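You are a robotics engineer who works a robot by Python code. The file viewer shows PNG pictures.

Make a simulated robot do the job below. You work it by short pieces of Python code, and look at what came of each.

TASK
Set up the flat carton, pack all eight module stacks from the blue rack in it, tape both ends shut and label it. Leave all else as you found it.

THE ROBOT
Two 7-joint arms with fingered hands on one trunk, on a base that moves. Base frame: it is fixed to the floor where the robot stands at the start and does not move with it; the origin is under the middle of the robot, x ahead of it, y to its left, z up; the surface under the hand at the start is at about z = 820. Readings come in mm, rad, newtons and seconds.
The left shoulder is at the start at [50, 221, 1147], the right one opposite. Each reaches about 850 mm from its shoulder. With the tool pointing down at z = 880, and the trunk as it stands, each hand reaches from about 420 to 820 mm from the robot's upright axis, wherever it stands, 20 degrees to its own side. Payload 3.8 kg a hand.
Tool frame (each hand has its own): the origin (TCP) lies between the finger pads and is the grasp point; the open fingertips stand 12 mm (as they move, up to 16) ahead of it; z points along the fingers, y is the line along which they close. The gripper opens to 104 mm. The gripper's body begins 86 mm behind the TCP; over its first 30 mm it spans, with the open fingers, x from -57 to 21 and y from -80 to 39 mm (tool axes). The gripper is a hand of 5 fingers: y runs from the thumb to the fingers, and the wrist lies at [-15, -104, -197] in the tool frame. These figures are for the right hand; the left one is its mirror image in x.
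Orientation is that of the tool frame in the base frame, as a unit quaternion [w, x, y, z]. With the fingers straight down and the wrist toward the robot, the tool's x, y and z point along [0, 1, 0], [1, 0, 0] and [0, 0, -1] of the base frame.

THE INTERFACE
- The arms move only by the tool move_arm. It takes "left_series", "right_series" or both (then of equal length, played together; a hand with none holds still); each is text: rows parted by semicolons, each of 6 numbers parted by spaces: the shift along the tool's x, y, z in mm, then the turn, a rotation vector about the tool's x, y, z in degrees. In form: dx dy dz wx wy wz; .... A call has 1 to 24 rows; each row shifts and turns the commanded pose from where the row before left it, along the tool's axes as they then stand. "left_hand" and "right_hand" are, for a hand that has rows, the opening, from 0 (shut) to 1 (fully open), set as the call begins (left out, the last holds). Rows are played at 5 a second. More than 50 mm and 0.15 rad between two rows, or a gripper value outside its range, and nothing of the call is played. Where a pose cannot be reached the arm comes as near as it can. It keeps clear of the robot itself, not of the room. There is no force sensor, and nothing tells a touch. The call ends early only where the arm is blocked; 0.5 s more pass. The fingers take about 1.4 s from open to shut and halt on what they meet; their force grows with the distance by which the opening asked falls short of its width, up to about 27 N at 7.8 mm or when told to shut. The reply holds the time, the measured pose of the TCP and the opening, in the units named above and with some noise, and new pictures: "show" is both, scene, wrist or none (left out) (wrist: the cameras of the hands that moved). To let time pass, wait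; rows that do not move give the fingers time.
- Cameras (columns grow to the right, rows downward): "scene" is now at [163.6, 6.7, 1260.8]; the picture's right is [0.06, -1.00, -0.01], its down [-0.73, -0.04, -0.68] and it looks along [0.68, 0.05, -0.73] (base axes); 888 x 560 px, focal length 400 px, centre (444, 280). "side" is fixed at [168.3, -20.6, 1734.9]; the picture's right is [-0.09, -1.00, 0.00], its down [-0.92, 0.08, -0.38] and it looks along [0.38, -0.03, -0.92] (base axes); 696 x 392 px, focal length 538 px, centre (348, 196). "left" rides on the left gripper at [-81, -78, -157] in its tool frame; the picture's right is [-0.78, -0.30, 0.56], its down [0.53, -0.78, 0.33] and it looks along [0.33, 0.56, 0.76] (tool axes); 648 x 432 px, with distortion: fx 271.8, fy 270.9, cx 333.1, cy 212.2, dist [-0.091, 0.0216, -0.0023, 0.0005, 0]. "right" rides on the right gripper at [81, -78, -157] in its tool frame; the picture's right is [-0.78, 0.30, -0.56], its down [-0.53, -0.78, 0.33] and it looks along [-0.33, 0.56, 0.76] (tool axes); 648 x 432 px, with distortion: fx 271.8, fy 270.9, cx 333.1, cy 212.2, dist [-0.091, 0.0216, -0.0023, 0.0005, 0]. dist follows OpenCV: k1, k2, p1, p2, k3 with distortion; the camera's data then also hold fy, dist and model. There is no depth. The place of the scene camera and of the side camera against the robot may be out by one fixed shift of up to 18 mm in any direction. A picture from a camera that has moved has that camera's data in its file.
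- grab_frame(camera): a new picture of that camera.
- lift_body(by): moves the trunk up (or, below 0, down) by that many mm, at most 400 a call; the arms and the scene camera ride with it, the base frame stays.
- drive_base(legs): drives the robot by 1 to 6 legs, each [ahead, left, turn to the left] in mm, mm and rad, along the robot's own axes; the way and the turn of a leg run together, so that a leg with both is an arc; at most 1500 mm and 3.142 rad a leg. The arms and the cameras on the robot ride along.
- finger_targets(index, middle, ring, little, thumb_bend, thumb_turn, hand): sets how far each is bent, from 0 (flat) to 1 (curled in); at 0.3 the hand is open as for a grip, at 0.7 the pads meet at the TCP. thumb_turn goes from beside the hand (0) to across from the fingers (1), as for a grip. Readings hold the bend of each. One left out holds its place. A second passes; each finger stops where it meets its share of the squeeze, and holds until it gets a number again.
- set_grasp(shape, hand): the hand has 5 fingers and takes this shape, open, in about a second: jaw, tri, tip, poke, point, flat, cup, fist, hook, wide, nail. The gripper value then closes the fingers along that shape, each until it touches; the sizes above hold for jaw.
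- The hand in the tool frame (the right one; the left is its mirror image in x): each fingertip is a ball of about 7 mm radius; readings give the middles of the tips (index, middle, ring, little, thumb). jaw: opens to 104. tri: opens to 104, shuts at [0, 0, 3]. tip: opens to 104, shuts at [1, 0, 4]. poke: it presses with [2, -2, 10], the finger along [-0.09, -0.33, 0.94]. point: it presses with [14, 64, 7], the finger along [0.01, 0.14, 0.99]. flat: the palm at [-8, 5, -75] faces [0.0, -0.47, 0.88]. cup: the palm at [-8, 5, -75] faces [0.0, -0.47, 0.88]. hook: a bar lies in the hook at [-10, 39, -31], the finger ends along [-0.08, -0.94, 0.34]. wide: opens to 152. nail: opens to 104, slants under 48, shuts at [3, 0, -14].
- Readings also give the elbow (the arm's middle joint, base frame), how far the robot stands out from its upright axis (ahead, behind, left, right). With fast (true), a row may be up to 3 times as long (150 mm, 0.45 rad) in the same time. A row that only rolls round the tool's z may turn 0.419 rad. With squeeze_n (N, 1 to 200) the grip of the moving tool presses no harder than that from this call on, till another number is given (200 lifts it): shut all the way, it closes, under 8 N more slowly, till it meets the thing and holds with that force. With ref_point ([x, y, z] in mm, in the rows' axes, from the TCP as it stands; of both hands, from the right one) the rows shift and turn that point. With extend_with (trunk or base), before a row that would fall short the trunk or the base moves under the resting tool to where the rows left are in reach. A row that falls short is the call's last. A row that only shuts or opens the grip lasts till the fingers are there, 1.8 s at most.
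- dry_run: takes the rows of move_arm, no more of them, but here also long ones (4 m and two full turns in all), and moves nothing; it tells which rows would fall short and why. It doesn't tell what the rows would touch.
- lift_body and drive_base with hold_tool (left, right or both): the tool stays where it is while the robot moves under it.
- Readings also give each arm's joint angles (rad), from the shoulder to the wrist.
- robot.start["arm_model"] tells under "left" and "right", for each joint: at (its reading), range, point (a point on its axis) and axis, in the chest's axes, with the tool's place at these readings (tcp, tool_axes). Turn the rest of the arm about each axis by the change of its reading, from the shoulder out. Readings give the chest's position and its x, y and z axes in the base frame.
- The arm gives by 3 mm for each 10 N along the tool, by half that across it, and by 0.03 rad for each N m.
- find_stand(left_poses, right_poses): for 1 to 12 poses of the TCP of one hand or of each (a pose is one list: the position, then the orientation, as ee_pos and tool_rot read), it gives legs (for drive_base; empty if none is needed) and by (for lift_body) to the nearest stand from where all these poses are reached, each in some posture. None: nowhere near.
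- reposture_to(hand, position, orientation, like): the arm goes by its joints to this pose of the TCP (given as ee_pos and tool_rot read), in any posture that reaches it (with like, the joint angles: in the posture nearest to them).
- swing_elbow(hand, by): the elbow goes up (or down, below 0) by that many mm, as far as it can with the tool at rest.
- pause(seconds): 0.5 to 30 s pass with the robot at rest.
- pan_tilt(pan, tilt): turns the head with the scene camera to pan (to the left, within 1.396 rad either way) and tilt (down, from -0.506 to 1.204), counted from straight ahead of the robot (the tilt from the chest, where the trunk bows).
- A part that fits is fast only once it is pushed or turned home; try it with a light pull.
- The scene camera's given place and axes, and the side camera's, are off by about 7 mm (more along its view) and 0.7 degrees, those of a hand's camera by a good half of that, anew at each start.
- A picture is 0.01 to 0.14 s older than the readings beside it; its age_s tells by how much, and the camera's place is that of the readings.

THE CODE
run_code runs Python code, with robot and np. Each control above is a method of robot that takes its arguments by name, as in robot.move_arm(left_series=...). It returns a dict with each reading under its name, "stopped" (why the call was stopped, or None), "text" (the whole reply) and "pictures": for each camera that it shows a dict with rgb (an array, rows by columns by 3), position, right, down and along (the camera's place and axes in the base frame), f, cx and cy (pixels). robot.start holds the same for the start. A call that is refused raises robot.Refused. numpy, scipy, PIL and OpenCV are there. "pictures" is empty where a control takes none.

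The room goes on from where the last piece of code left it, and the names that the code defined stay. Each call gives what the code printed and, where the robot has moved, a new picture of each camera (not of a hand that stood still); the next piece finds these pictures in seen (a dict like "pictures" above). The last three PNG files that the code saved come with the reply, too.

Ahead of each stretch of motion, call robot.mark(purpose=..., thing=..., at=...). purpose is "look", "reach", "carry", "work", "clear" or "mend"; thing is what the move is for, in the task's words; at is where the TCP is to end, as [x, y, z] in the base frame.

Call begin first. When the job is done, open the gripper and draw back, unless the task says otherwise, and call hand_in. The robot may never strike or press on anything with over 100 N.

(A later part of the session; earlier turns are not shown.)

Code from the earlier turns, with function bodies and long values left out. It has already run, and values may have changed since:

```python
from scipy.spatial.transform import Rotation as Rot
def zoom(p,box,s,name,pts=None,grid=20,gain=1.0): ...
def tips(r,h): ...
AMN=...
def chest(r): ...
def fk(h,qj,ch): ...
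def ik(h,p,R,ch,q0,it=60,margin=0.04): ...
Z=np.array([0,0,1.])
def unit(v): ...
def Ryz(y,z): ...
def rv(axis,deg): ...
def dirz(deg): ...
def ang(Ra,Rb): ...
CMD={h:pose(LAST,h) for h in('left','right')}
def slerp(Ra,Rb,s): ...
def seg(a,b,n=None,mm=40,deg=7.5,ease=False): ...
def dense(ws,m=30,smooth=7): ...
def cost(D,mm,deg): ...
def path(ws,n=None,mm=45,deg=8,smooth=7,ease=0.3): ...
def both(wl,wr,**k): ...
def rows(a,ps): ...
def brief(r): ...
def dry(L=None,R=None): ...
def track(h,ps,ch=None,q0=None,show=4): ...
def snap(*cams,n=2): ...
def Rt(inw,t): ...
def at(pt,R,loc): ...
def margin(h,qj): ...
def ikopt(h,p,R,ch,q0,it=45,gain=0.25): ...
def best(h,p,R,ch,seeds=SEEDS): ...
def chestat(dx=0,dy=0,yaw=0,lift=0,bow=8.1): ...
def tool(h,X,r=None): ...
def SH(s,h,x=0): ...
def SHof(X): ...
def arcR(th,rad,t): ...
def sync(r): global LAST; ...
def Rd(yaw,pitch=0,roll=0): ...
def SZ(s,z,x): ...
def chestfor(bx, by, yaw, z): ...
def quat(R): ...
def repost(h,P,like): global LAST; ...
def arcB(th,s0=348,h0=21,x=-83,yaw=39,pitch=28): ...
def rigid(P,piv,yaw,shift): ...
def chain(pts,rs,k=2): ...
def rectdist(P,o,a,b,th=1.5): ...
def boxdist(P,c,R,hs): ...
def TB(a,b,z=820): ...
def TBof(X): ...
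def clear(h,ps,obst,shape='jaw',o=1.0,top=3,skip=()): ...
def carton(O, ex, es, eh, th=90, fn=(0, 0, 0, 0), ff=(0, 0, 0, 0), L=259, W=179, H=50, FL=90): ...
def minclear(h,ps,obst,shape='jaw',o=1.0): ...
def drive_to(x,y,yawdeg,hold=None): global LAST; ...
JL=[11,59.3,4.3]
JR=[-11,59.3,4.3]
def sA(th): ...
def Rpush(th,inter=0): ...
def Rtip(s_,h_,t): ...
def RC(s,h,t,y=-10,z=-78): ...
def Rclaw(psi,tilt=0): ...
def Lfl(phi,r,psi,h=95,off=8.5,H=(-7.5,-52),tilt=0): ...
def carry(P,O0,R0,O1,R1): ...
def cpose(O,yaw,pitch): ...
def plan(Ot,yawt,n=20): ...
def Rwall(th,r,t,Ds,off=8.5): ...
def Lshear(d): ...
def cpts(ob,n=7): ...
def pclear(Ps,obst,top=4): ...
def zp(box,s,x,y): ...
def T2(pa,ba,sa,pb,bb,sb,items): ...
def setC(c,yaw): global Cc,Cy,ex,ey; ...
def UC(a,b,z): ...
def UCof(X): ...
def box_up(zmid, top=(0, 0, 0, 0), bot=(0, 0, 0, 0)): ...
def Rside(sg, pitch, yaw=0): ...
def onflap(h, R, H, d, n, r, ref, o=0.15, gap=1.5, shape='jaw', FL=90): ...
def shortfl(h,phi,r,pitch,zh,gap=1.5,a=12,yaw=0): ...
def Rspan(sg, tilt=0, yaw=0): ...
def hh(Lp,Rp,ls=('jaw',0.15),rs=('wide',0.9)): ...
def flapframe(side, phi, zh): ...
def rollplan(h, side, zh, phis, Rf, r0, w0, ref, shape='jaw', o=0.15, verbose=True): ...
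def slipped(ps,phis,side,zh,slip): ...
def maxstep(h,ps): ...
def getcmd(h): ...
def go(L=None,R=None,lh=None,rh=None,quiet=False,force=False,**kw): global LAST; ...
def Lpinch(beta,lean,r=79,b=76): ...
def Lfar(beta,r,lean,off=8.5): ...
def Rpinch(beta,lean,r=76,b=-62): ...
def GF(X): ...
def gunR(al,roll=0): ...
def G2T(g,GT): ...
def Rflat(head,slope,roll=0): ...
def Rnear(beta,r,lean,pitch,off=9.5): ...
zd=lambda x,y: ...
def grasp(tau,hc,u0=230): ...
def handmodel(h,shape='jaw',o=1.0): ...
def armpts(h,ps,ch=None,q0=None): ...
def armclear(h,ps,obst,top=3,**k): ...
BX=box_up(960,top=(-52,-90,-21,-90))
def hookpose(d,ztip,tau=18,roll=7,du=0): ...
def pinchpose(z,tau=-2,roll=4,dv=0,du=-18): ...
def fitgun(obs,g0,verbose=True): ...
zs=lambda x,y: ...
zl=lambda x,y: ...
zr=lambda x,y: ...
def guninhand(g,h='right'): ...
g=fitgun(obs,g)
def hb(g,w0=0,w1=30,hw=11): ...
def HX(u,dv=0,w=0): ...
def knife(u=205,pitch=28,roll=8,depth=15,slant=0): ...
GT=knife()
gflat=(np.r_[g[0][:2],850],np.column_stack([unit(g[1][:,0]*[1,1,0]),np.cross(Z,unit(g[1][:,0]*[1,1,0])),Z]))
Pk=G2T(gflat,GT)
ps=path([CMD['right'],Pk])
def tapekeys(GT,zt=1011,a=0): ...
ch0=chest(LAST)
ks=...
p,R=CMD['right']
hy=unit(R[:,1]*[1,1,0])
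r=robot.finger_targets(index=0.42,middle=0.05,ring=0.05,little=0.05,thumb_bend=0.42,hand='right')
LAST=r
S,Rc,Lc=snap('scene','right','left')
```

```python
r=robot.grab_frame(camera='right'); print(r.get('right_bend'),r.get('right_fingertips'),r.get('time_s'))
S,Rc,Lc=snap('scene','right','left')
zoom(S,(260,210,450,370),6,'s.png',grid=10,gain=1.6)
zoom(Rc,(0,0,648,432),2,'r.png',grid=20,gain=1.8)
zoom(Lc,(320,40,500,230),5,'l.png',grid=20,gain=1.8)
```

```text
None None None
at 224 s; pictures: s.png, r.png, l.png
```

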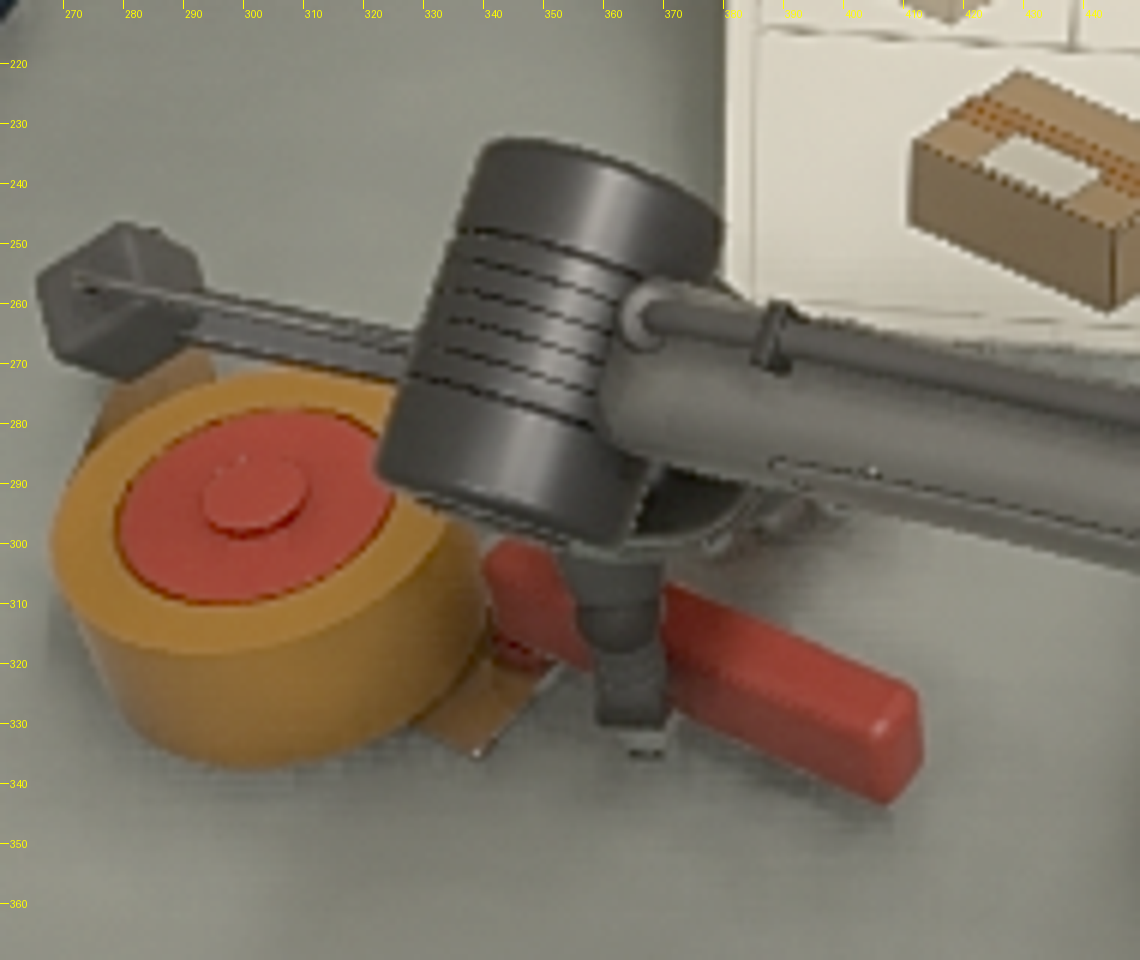

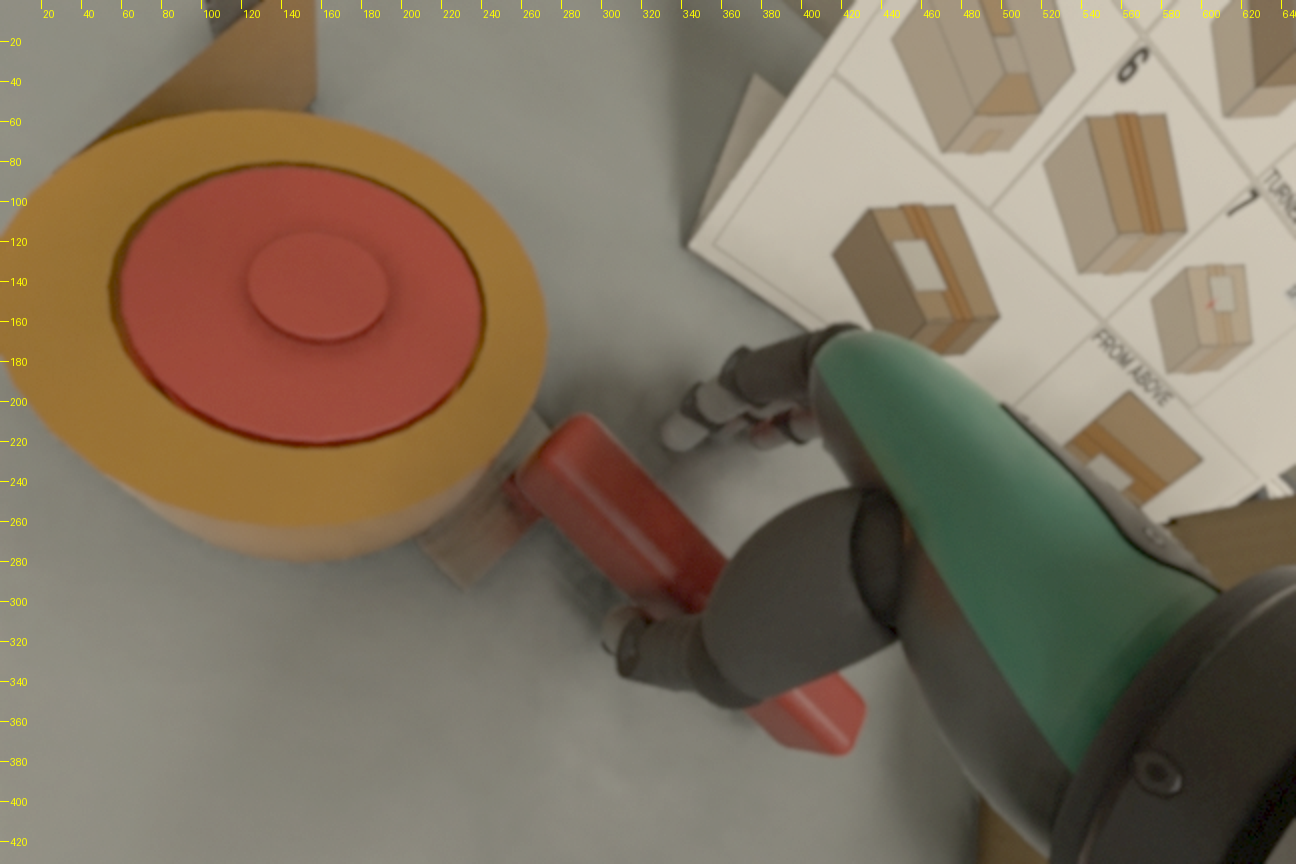

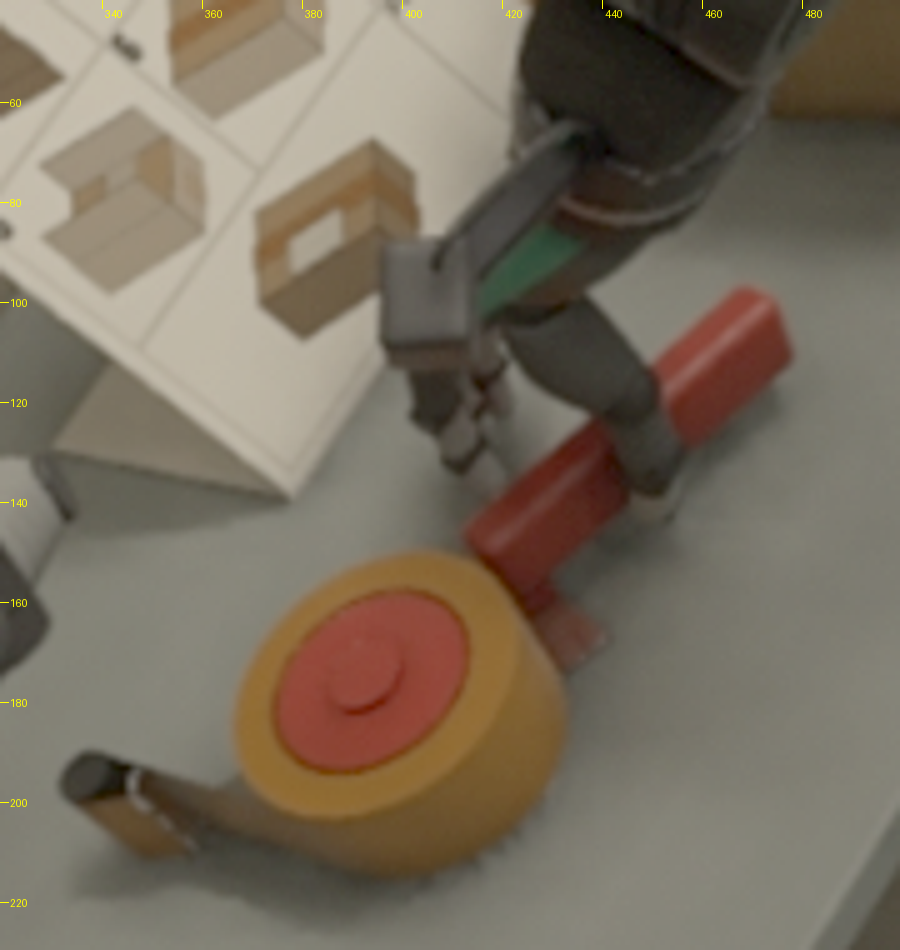

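```python
obs=[('roller',(Lc,*zp((320,40,500,230),5,92,776))),
     ('hub',(S,*zp((260,210,450,370),6,254,492))),('hub',(Lc,*zp((320,40,500,230),5,363,672))),('hub',(Rc,*zp((0,0,648,432),2,318,286))),
     ('plate',(S,*zp((260,210,450,370),6,476,757))),('plate',(Rc,*zp((0,0,648,432),2,463,590))),('plate',(Lc,*zp((320,40,500,230),5,606,642))),
     ('end',(S,*zp((260,210,450,370),6,900,707))),('end',(Lc,*zp((320,40,500,230),5,757,291))),('end',(Rc,*zp((0,0,648,432),2,856,730)))]
g=fitgun(obs,gflat); print(g[0],np.round(g[1],3).tolist())
hc=g[0]+g[1]@HX(205); print('handle pt',hc)
uu=unit(g[1][:,0]*[1,1,0]); Rg=np.column_stack([uu,np.cross(Z,uu),Z]); gflat=(np.r_[hc[:2],850]-Rg@HX(205),Rg)
Pk=G2T(gflat,knife(depth=16)); print(Pk[0])
p,R=CMD['right']
Rm=slerp(R,Pk[1],0.35)
ps=path([(p,R),((p+Pk[0])/2+Z*12,Rm),(Pk[0]+Z*8,slerp(R,Pk[1],0.8)),Pk],n=9)
armclear('right',ps,BX)
r=go(R=ps)
print(r['right_bend'],r['right_fingertips'],r['right_width']); print(tips(r,'right'))
S,Rc,Lc=snap('scene','right','left')
zoom(S,(240,210,450,380),5,'s.png',grid=10,gain=1.6)
zoom(Rc,(0,0,648,432),2,'r.png',grid=20,gain=1.8)
zoom(Lc,(320,20,540,230),5,'l.png',grid=20,gain=1.8)
```

```text
[('roller', [-0.3, 0.2]), ('hub', [0.4, -0.1]), ('hub', [0.1, -0.2]), ('hub', [-0.3, -0.8]), ('plate', [2.9, 0.7]), ('plate', [3.4, 0.8]), ('plate', [1.4, -1.0]), ('end', [-1.5, -0.2]), ('end', [-0.9, 1.0]), ('end', [-0.8, 0.1])]
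[713.4 514.  847.6] [[-0.589, 0.808, -0.026], [-0.808, -0.588, 0.03], [0.008, 0.039, 0.999]]
handle pt [590.  350.1 849.2]
[595.3 355.7 836. ]
right arm clear: [((40, 6, 0), 'BCf'), ((46, 6, 0), 'BC'), ((48, 6, 0), 'AB')]
left [ 452.4  623.  1073.8] err [-0.1  0.4 -0.9] 0.0deg w 0.0 q [1.07, 1.56, -0.95, 1.79, 2.03, -0.97, -0.66] elb [30.0, 721.0, 1235.0]
right [594.9 355.2 835.8] err [-0.4 -0.5 -0.2] 0.3deg w 57.8 q [1.01, 0.06, -1.49, 1.18, 0.04, -1.22, 2.17] elb [314.0, 28.0, 1066.0]
t 226.5 stopped None chest [11.9, 204.2, 1236.4] base [25.8, 207.3, 0.102]
[0.42, 0.05, 0.05, 0.02, 0.38, 1.0] [[5.5, 43.1, 4.2], [-10.9, 100.3, -13.2], [-32.6, 92.3, -18.2], [-52.4, 75.3, -34.1], [0.9, -29.9, 3.1]] 57.8
[[635.7 340.6 840.8]
 [673.5 294.  856.6]
 [656.9 278.6 849.8]
 [629.6 265.1 852. ]
 [570.3 371.2 829.2]]
at 227 s; pictures: scene, right, side, s.png, r.png, l.png
```

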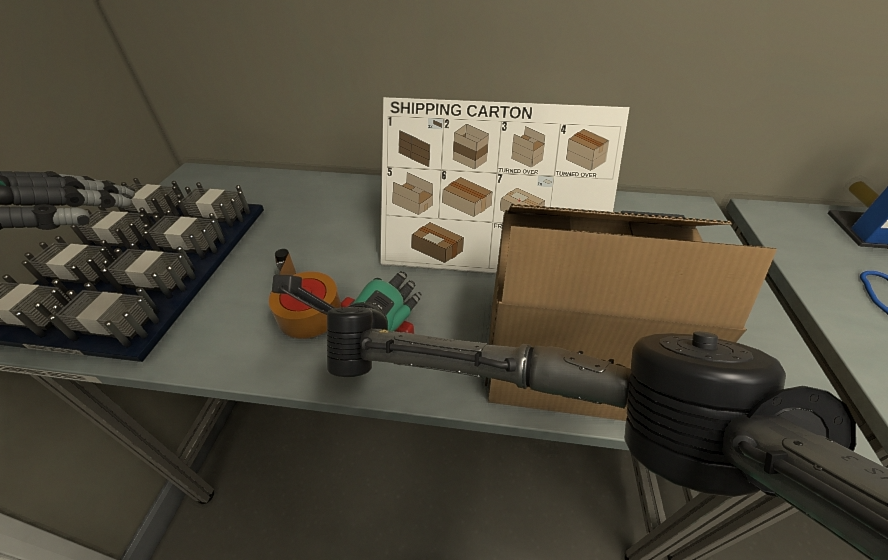

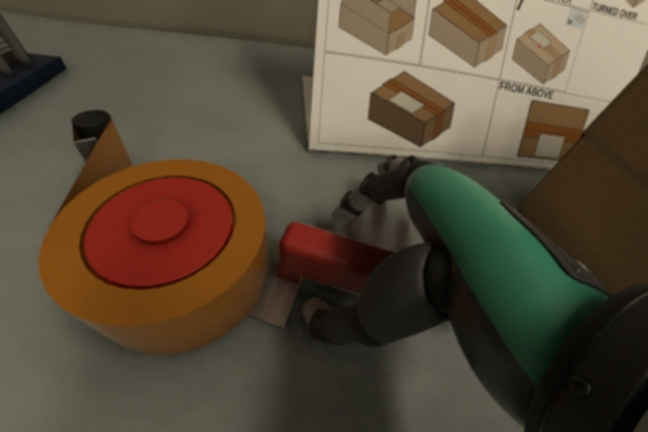

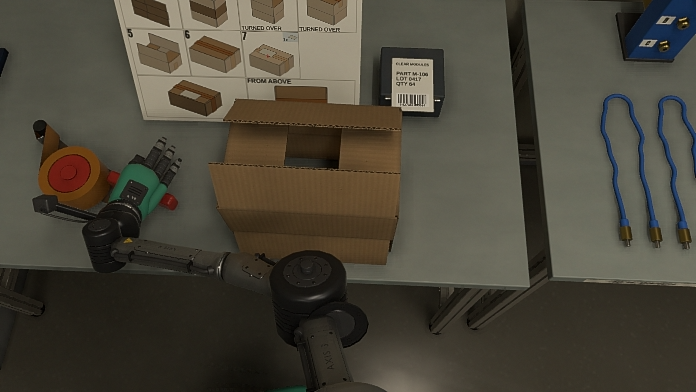

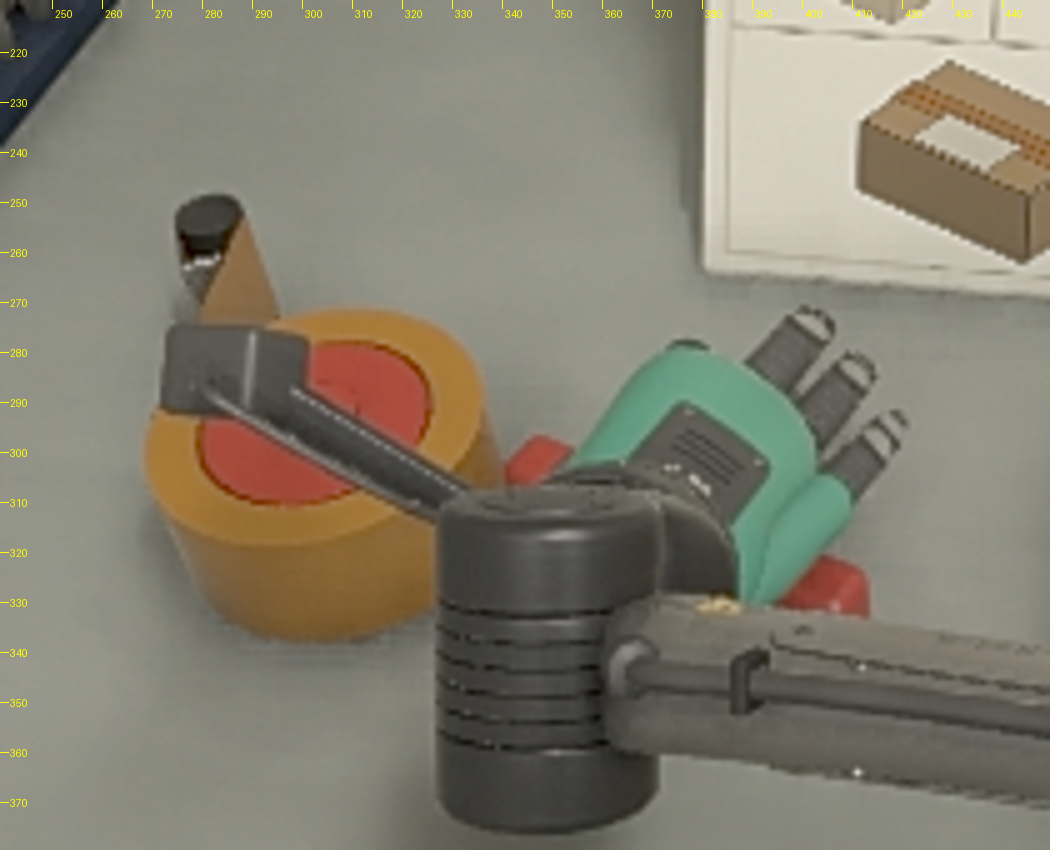

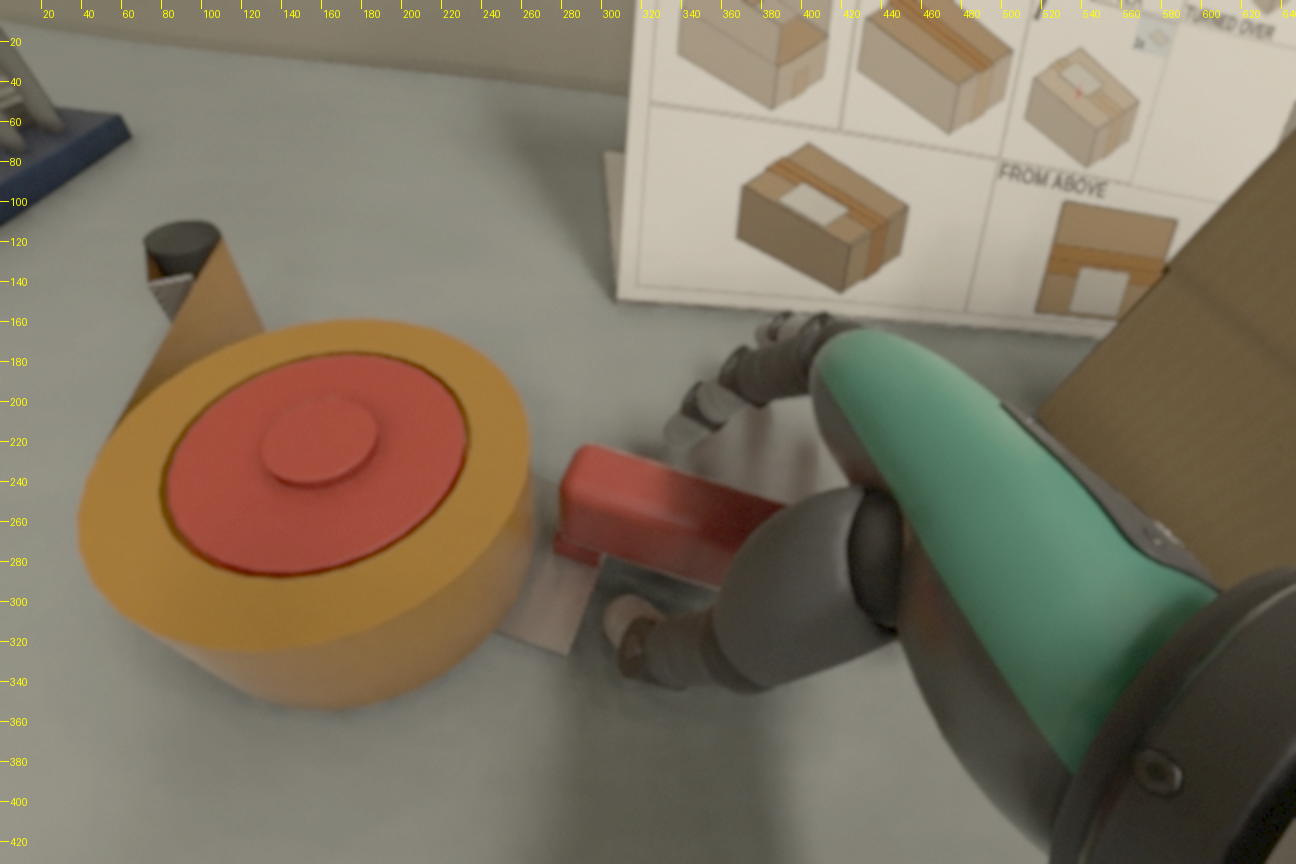

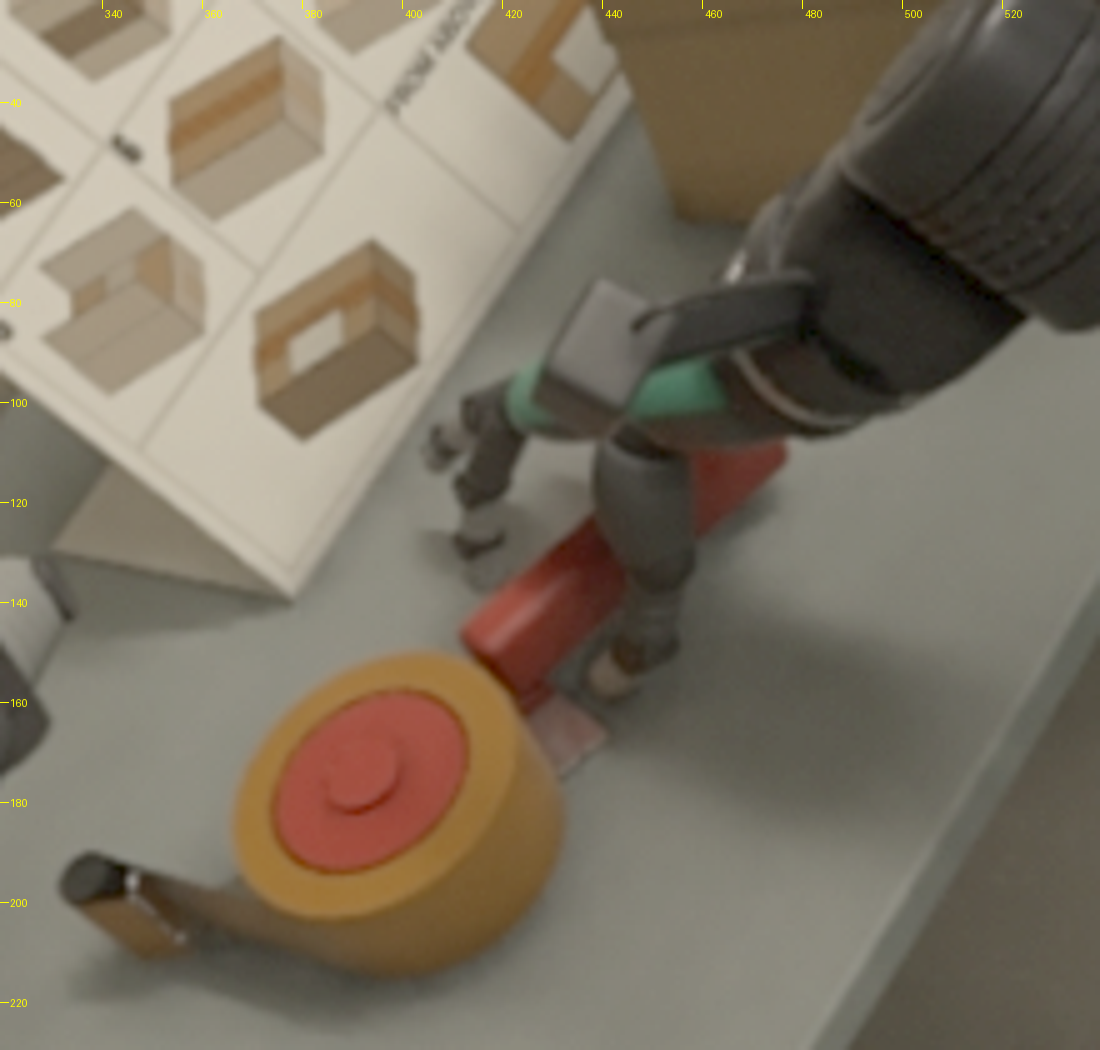

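```python
robot.mark(purpose='reach',thing='tape gun',at=Pk[0].round().tolist())
r=robot.finger_targets(index=0.85,thumb_bend=0.85,hand='right'); LAST=r
print(r['right_bend'],r['right_fingertips'],r['right_width'])
p,R=CMD['right']
robot.mark(purpose='carry',thing='tape gun',at=(p+Z*45).round().tolist())
r=go(R=[(p,R),(p,R),(p+Z*5,R),(p+Z*16,R),(p+Z*32,R),(p+Z*45,R)])
print(r['right_bend'],r['right_fingertips'],r['right_width'])
S,Rc,Lc=snap('scene','right','left')
zoom(S,(240,190,450,360),5,'s.png',grid=10,gain=1.6)
zoom(Rc,(0,0,648,432),2,'r.png',grid=20,gain=1.8)
zoom(Lc,(300,0,540,230),5,'l.png',grid=20,gain=1.8)
```

```text
[0.75, 0.05, 0.05, 0.01, 0.33, 1.0] [[5.8, -2.9, -5.9], [-10.9, 100.3, -13.2], [-32.6, 92.3, -18.2], [-52.4, 75.3, -34.1], [1.3, -40.2, 2.5]] 24.1
left [ 453.   623.2 1073.6] err [ 0.5  0.6 -1.1] 0.0deg w 0.0 q [1.08, 1.56, -0.95, 1.79, 2.03, -0.97, -0.66] elb [30.0, 722.0, 1234.0]
right [595.9 355.3 879.7] err [ 0.6 -0.4 -1.3] 0.9deg w 22.0 q [1.07, 0.09, -1.47, 1.3, 0.1, -1.31, 2.13] elb [324.0, 21.0, 1080.0]
t 229.7 stopped None chest [12.7, 205.2, 1235.0] base [25.8, 207.3, 0.102]
[0.79, 0.05, 0.05, 0.01, 0.33, 1.0] [[5.2, -9.8, -10.7], [-10.9, 100.3, -13.2], [-32.6, 92.3, -18.2], [-52.4, 75.3, -34.1], [-1.9, -44.5, 3.4]] 22.0
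at 230 s; pictures: scene, right, side, s.png, r.png, l.png
```

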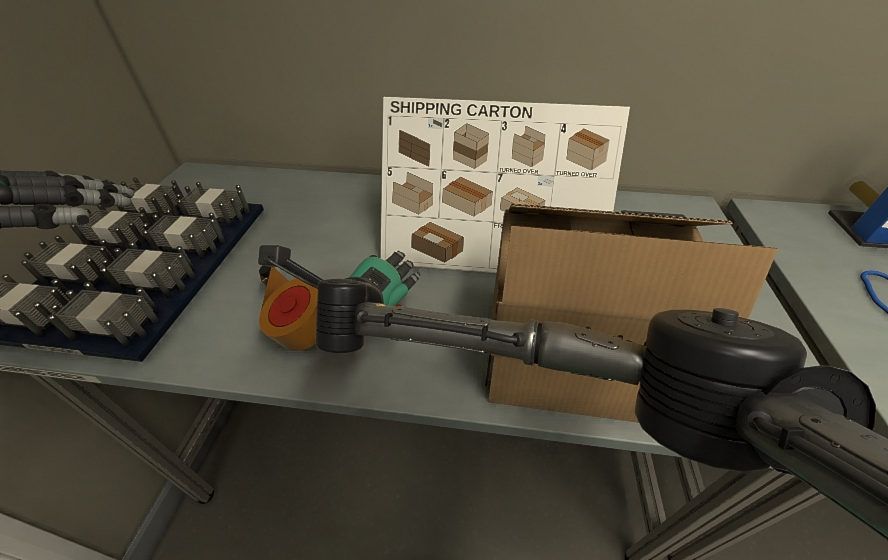

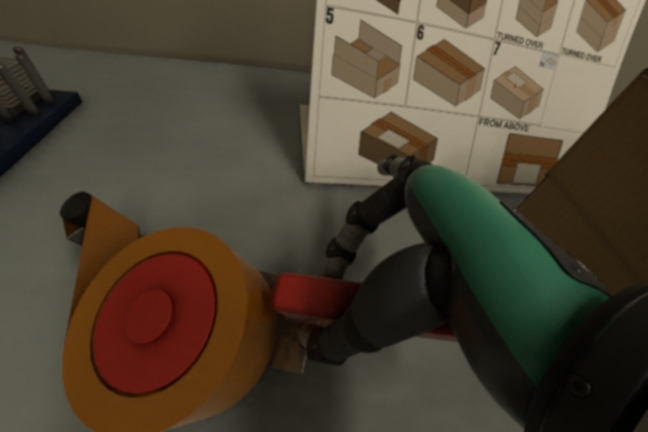

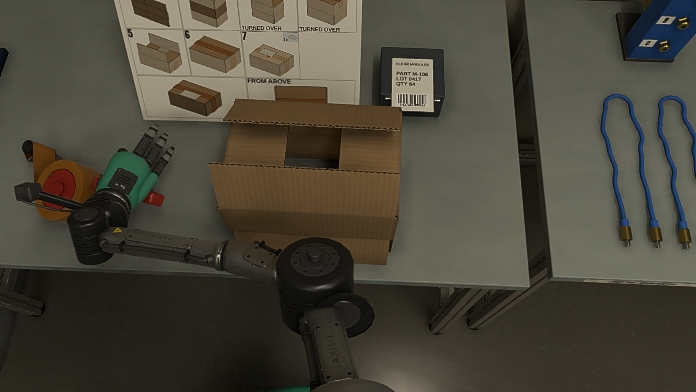

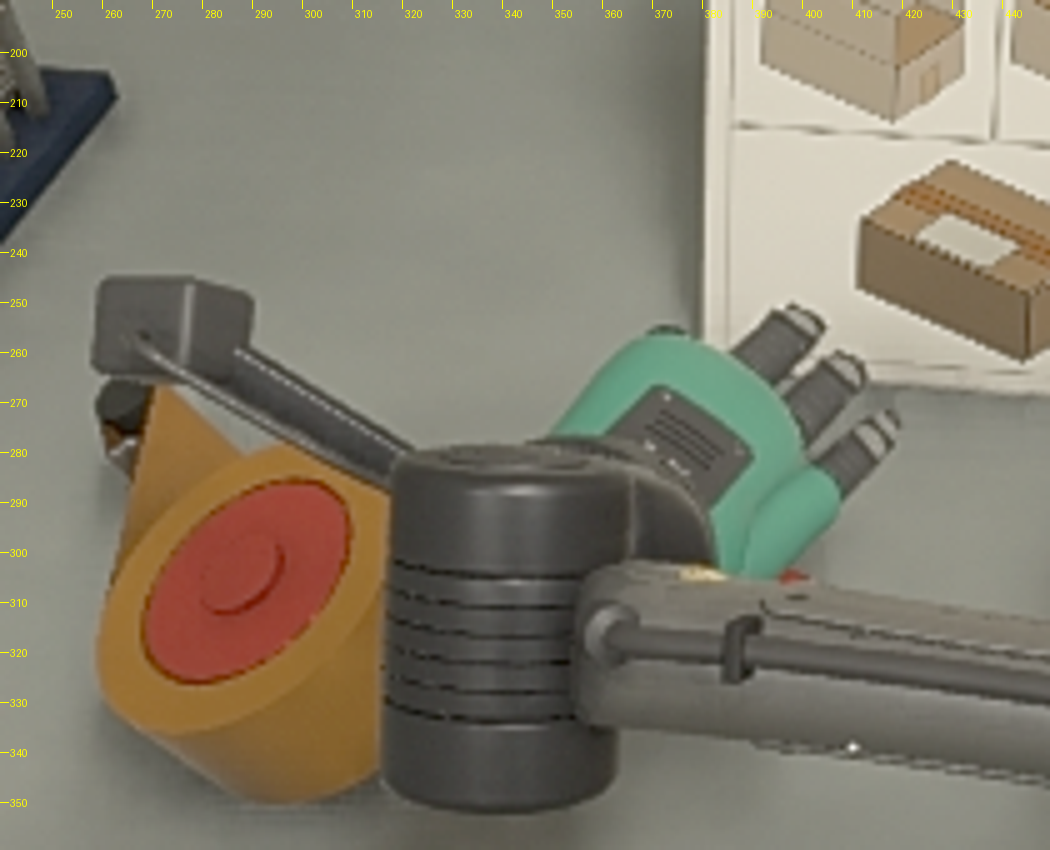

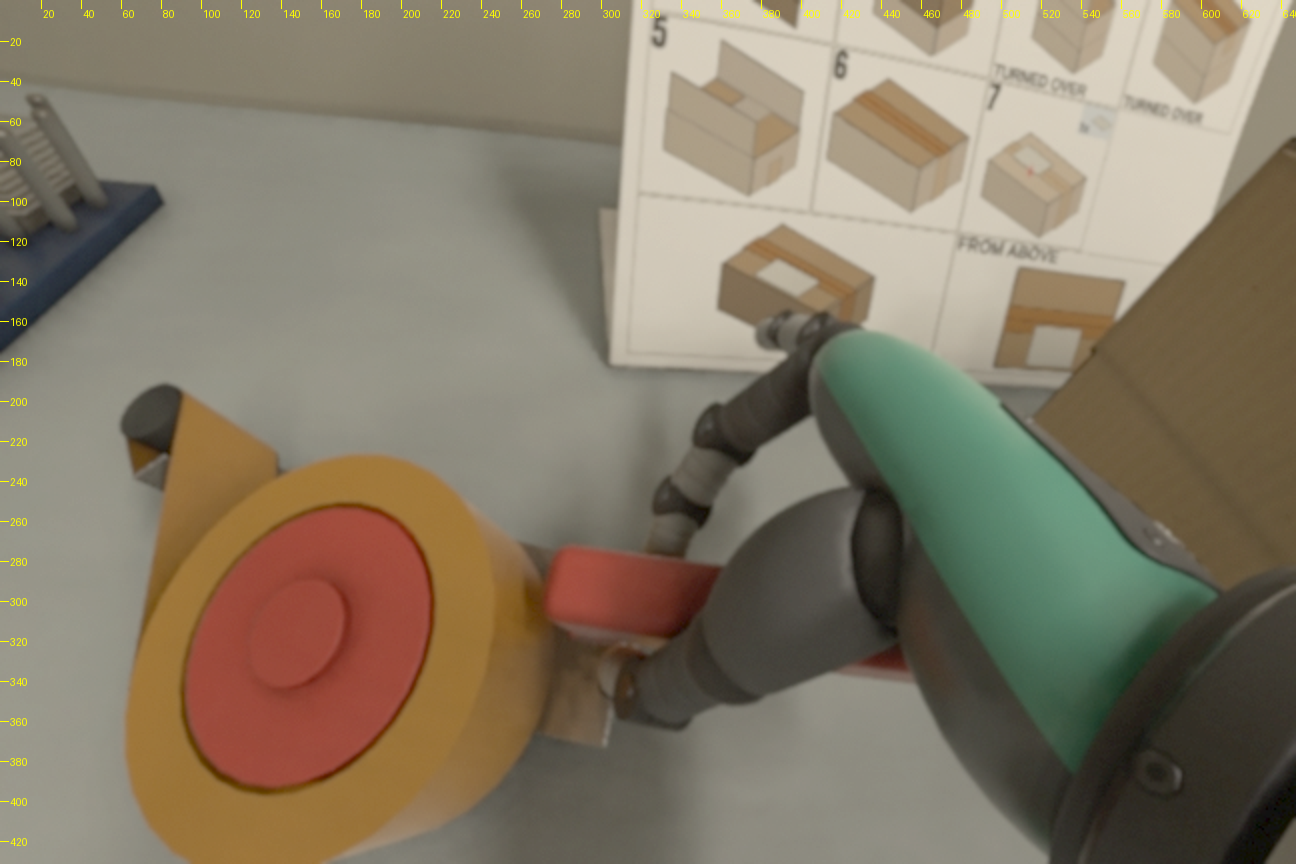

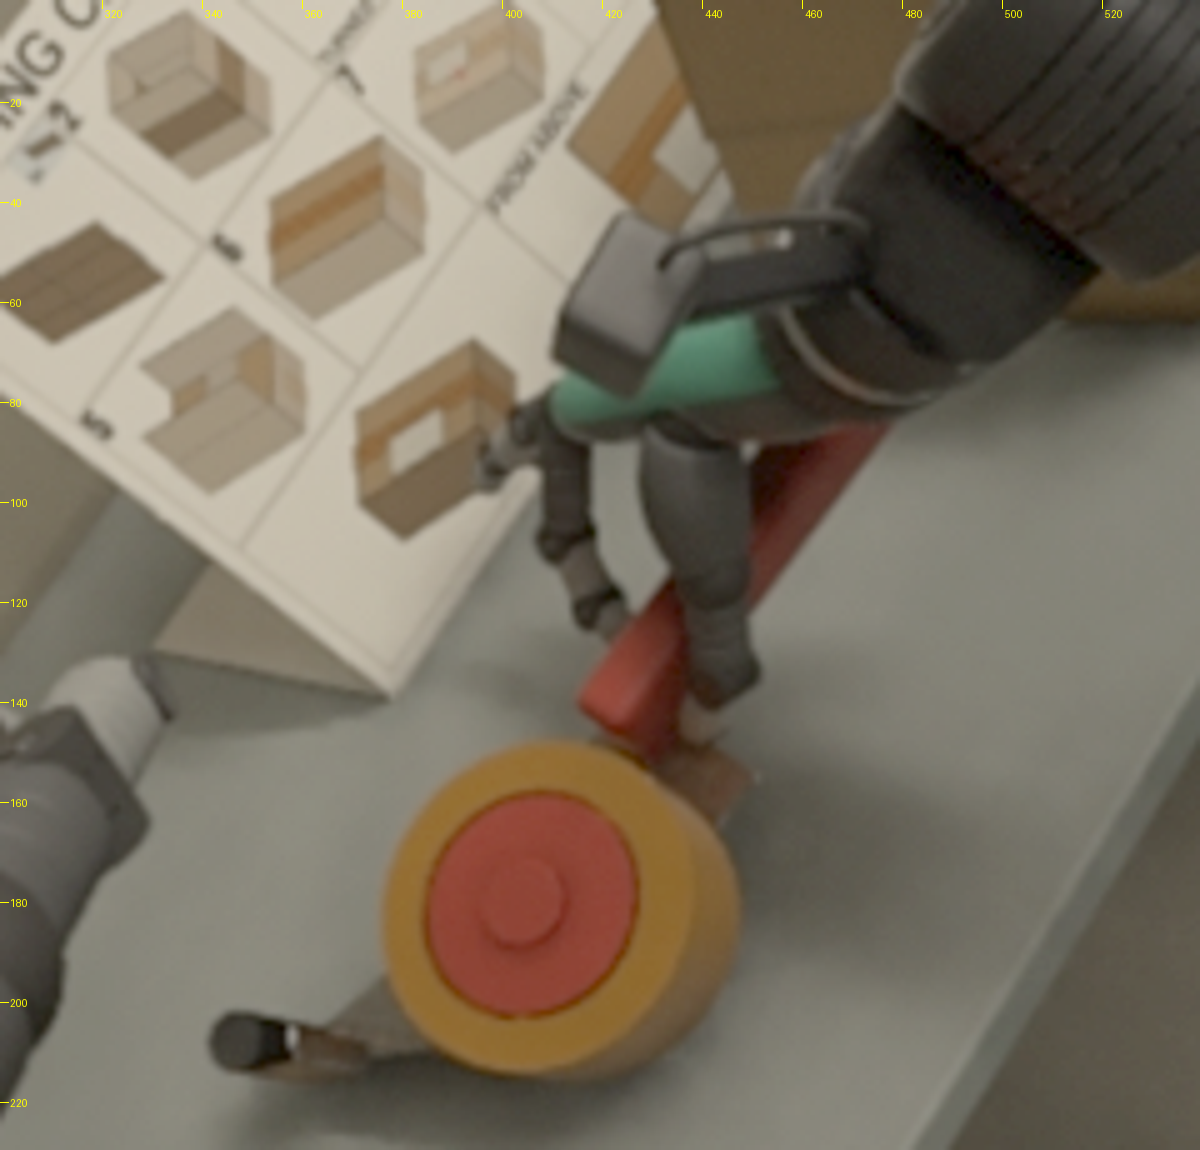

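```python
Pk2=G2T(gflat,knife(depth=12,roll=2)); print(Pk2[0])
robot.mark(purpose='mend',thing='tape gun',at=Pk2[0].round().tolist())
r=go(R=path([CMD['right'],Pk2],n=4))
r=robot.finger_targets(index=0.52,hand='right'); LAST=r
print(r['right_bend'],r['right_fingertips'],r['right_width'])
r=robot.finger_targets(thumb_bend=0.6,hand='right'); LAST=r
print(r['right_bend'],r['right_fingertips'],r['right_width']); print(tips(r,'right'))
S,Rc,Lc=snap('scene','right','left')
zoom(S,(240,190,450,360),5,'s.png',grid=10,gain=1.6)
zoom(Rc,(0,0,648,432),2,'r.png',grid=20,gain=1.8)
zoom(Lc,(300,0,540,230),5,'l.png',grid=20,gain=1.8)
```

```text
[593.  354.8 839.4]
left [ 452.9  623.1 1073.5] err [ 0.4  0.5 -1.2] 0.0deg w 0.0 q [1.08, 1.56, -0.95, 1.79, 2.03, -0.97, -0.66] elb [30.0, 722.0, 1234.0]
right [593.5 355.3 839.5] err [0.5 0.5 0.1] 0.1deg w 21.5 q [1.03, 0.09, -1.45, 1.21, 0.17, -1.2, 2.12] elb [315.0, 21.0, 1070.0]
t 230.8 stopped None chest [12.7, 205.1, 1234.9] base [25.8, 207.3, 0.102]
[0.53, 0.05, 0.05, 0.01, 0.33, 1.0] [[5.7, 28.3, 3.6], [-10.9, 100.3, -13.2], [-32.6, 92.3, -18.2], [-52.4, 75.3, -34.1], [-2.1, -45.0, 2.9]] 59.6
[0.52, 0.05, 0.05, 0.01, 0.11, 1.0] [[6.2, 30.3, 4.7], [-10.9, 100.3, -13.2], [-32.6, 92.3, -18.2], [-52.4, 75.3, -34.1], [-3.9, -41.1, 5.4]] 56.7
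[[623.7 347.8 839.2]
 [673.7 293.9 849.5]
 [656.5 278.7 843.5]
 [629.5 265.  847.8]
 [557.1 374.3 831.4]]
at 233 s; pictures: scene, right, side, s.png, r.png, l.png
```

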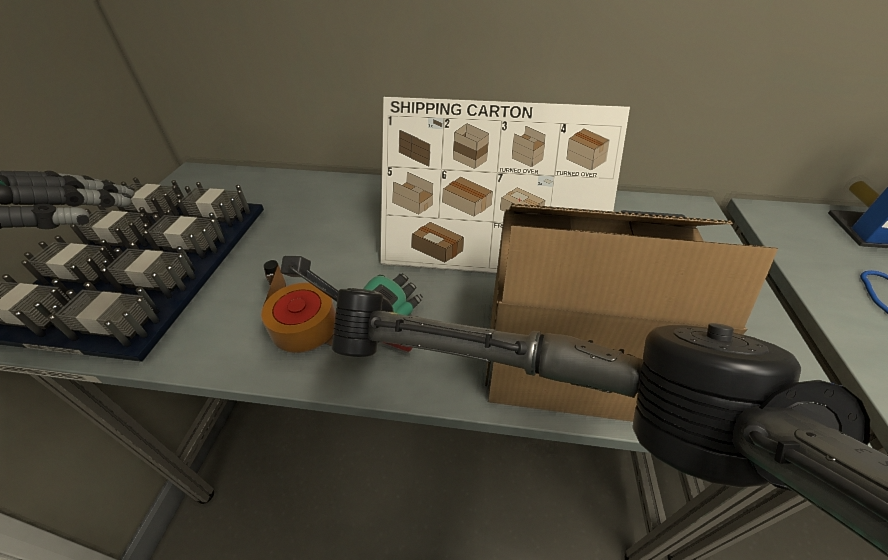

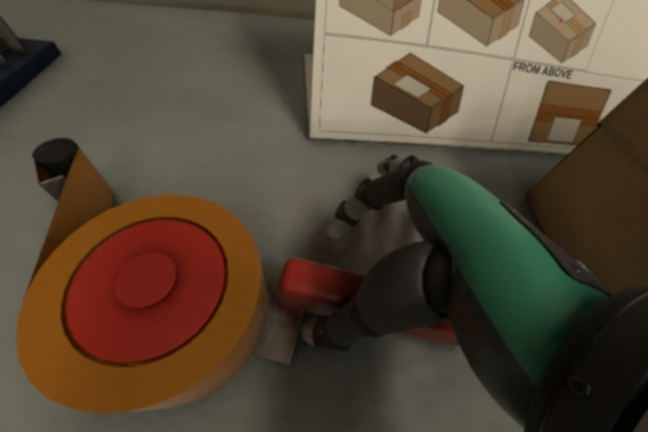

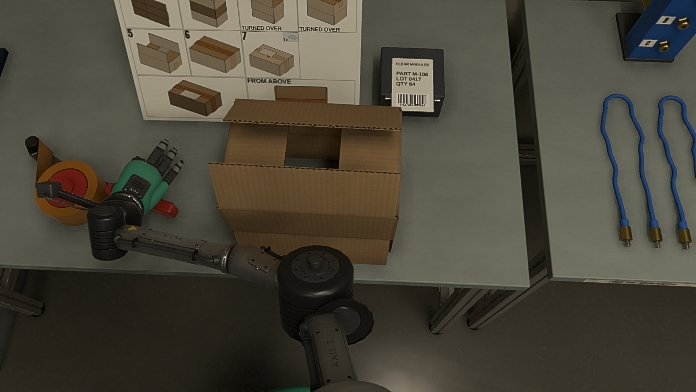

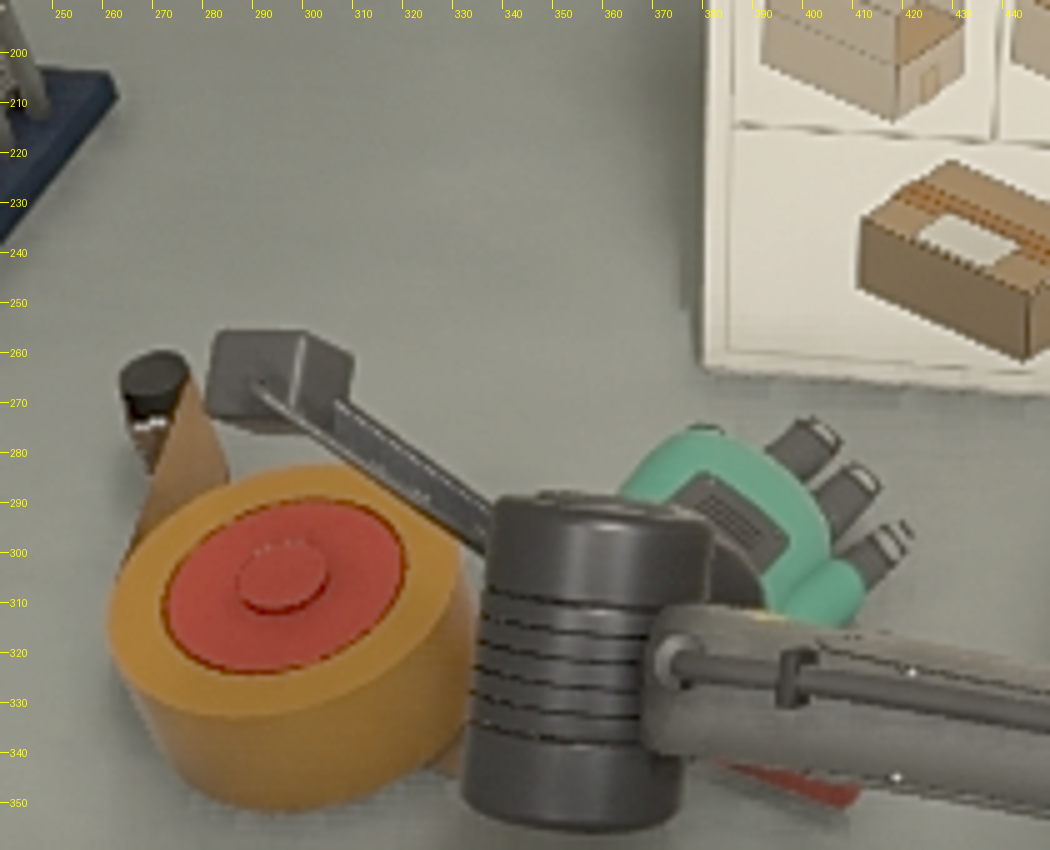

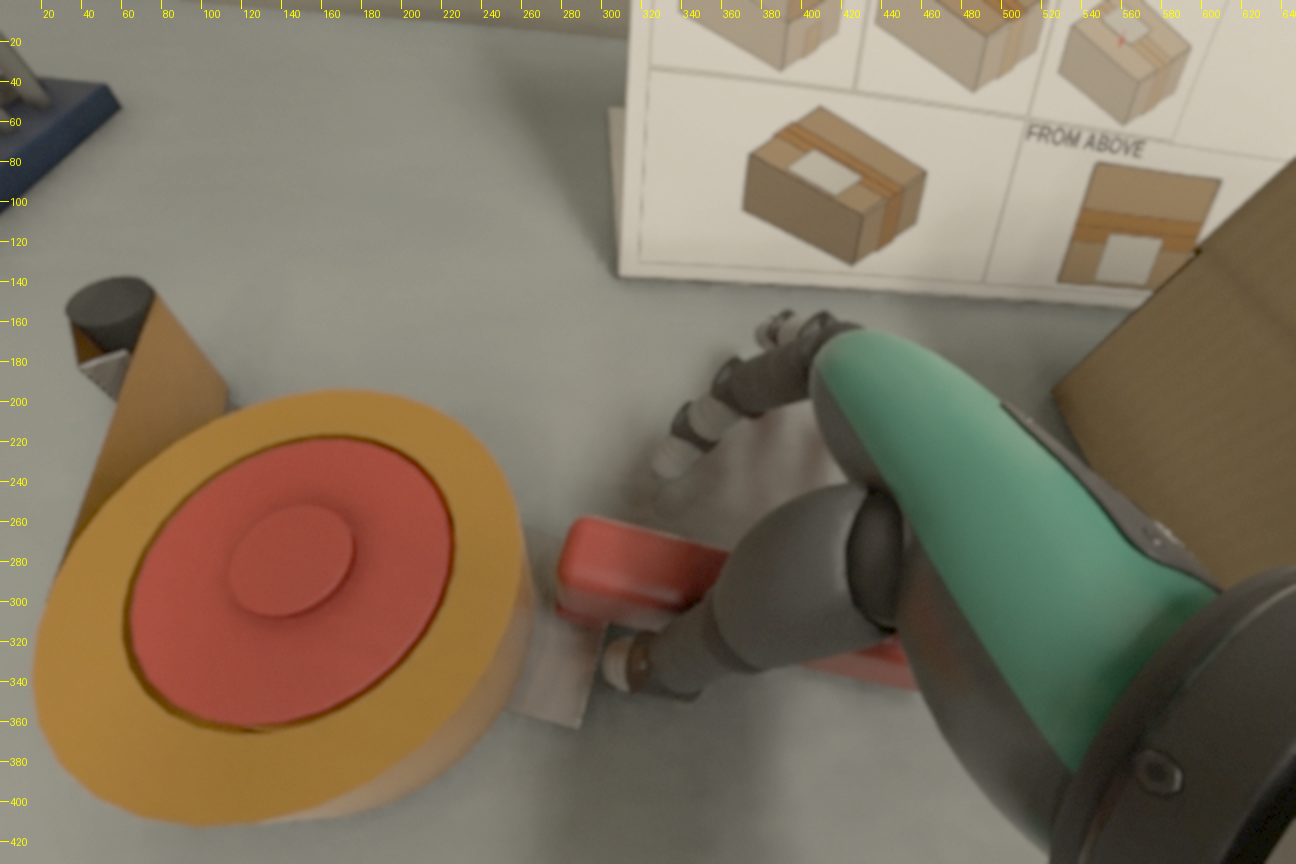

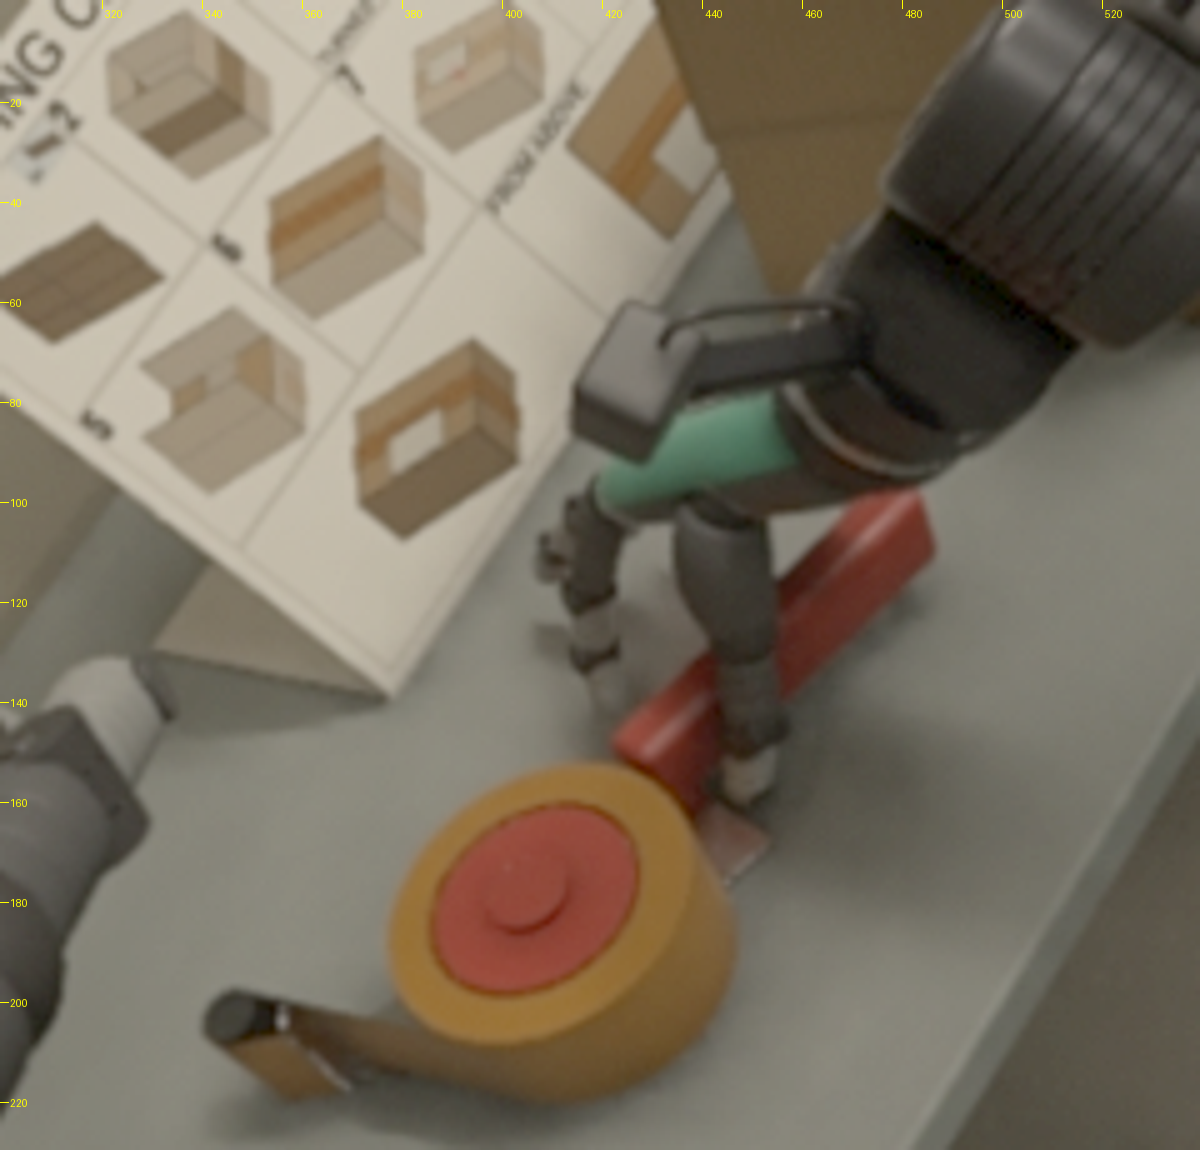

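```python
r=robot.pause(seconds=0.8); LAST=r
print(r['right_bend'],r['right_fingertips'],r['right_width']); print(tips(r,'right'))
S,Rc,Lc=snap('scene','right','left')
zoom(Rc,(240,200,440,400),5,'r.png',grid=10,gain=2.0)
zoom(Lc,(390,80,500,190),8,'l.png',grid=10,gain=2.0)
```

```text
[0.52, 0.05, 0.05, 0.01, 0.33, 1.0] [[6.2, 30.3, 4.7], [-10.9, 100.3, -13.2], [-32.6, 92.3, -18.2], [-52.4, 75.3, -34.1], [-6.5, -39.3, 5.5]] 55.5
[[623.7 347.7 839.2]
 [673.5 293.7 849.4]
 [656.3 278.5 843.5]
 [629.3 264.9 847.7]
 [557.7 371.6 830.2]]
at 234 s; pictures: scene, side, r.png, l.png
```

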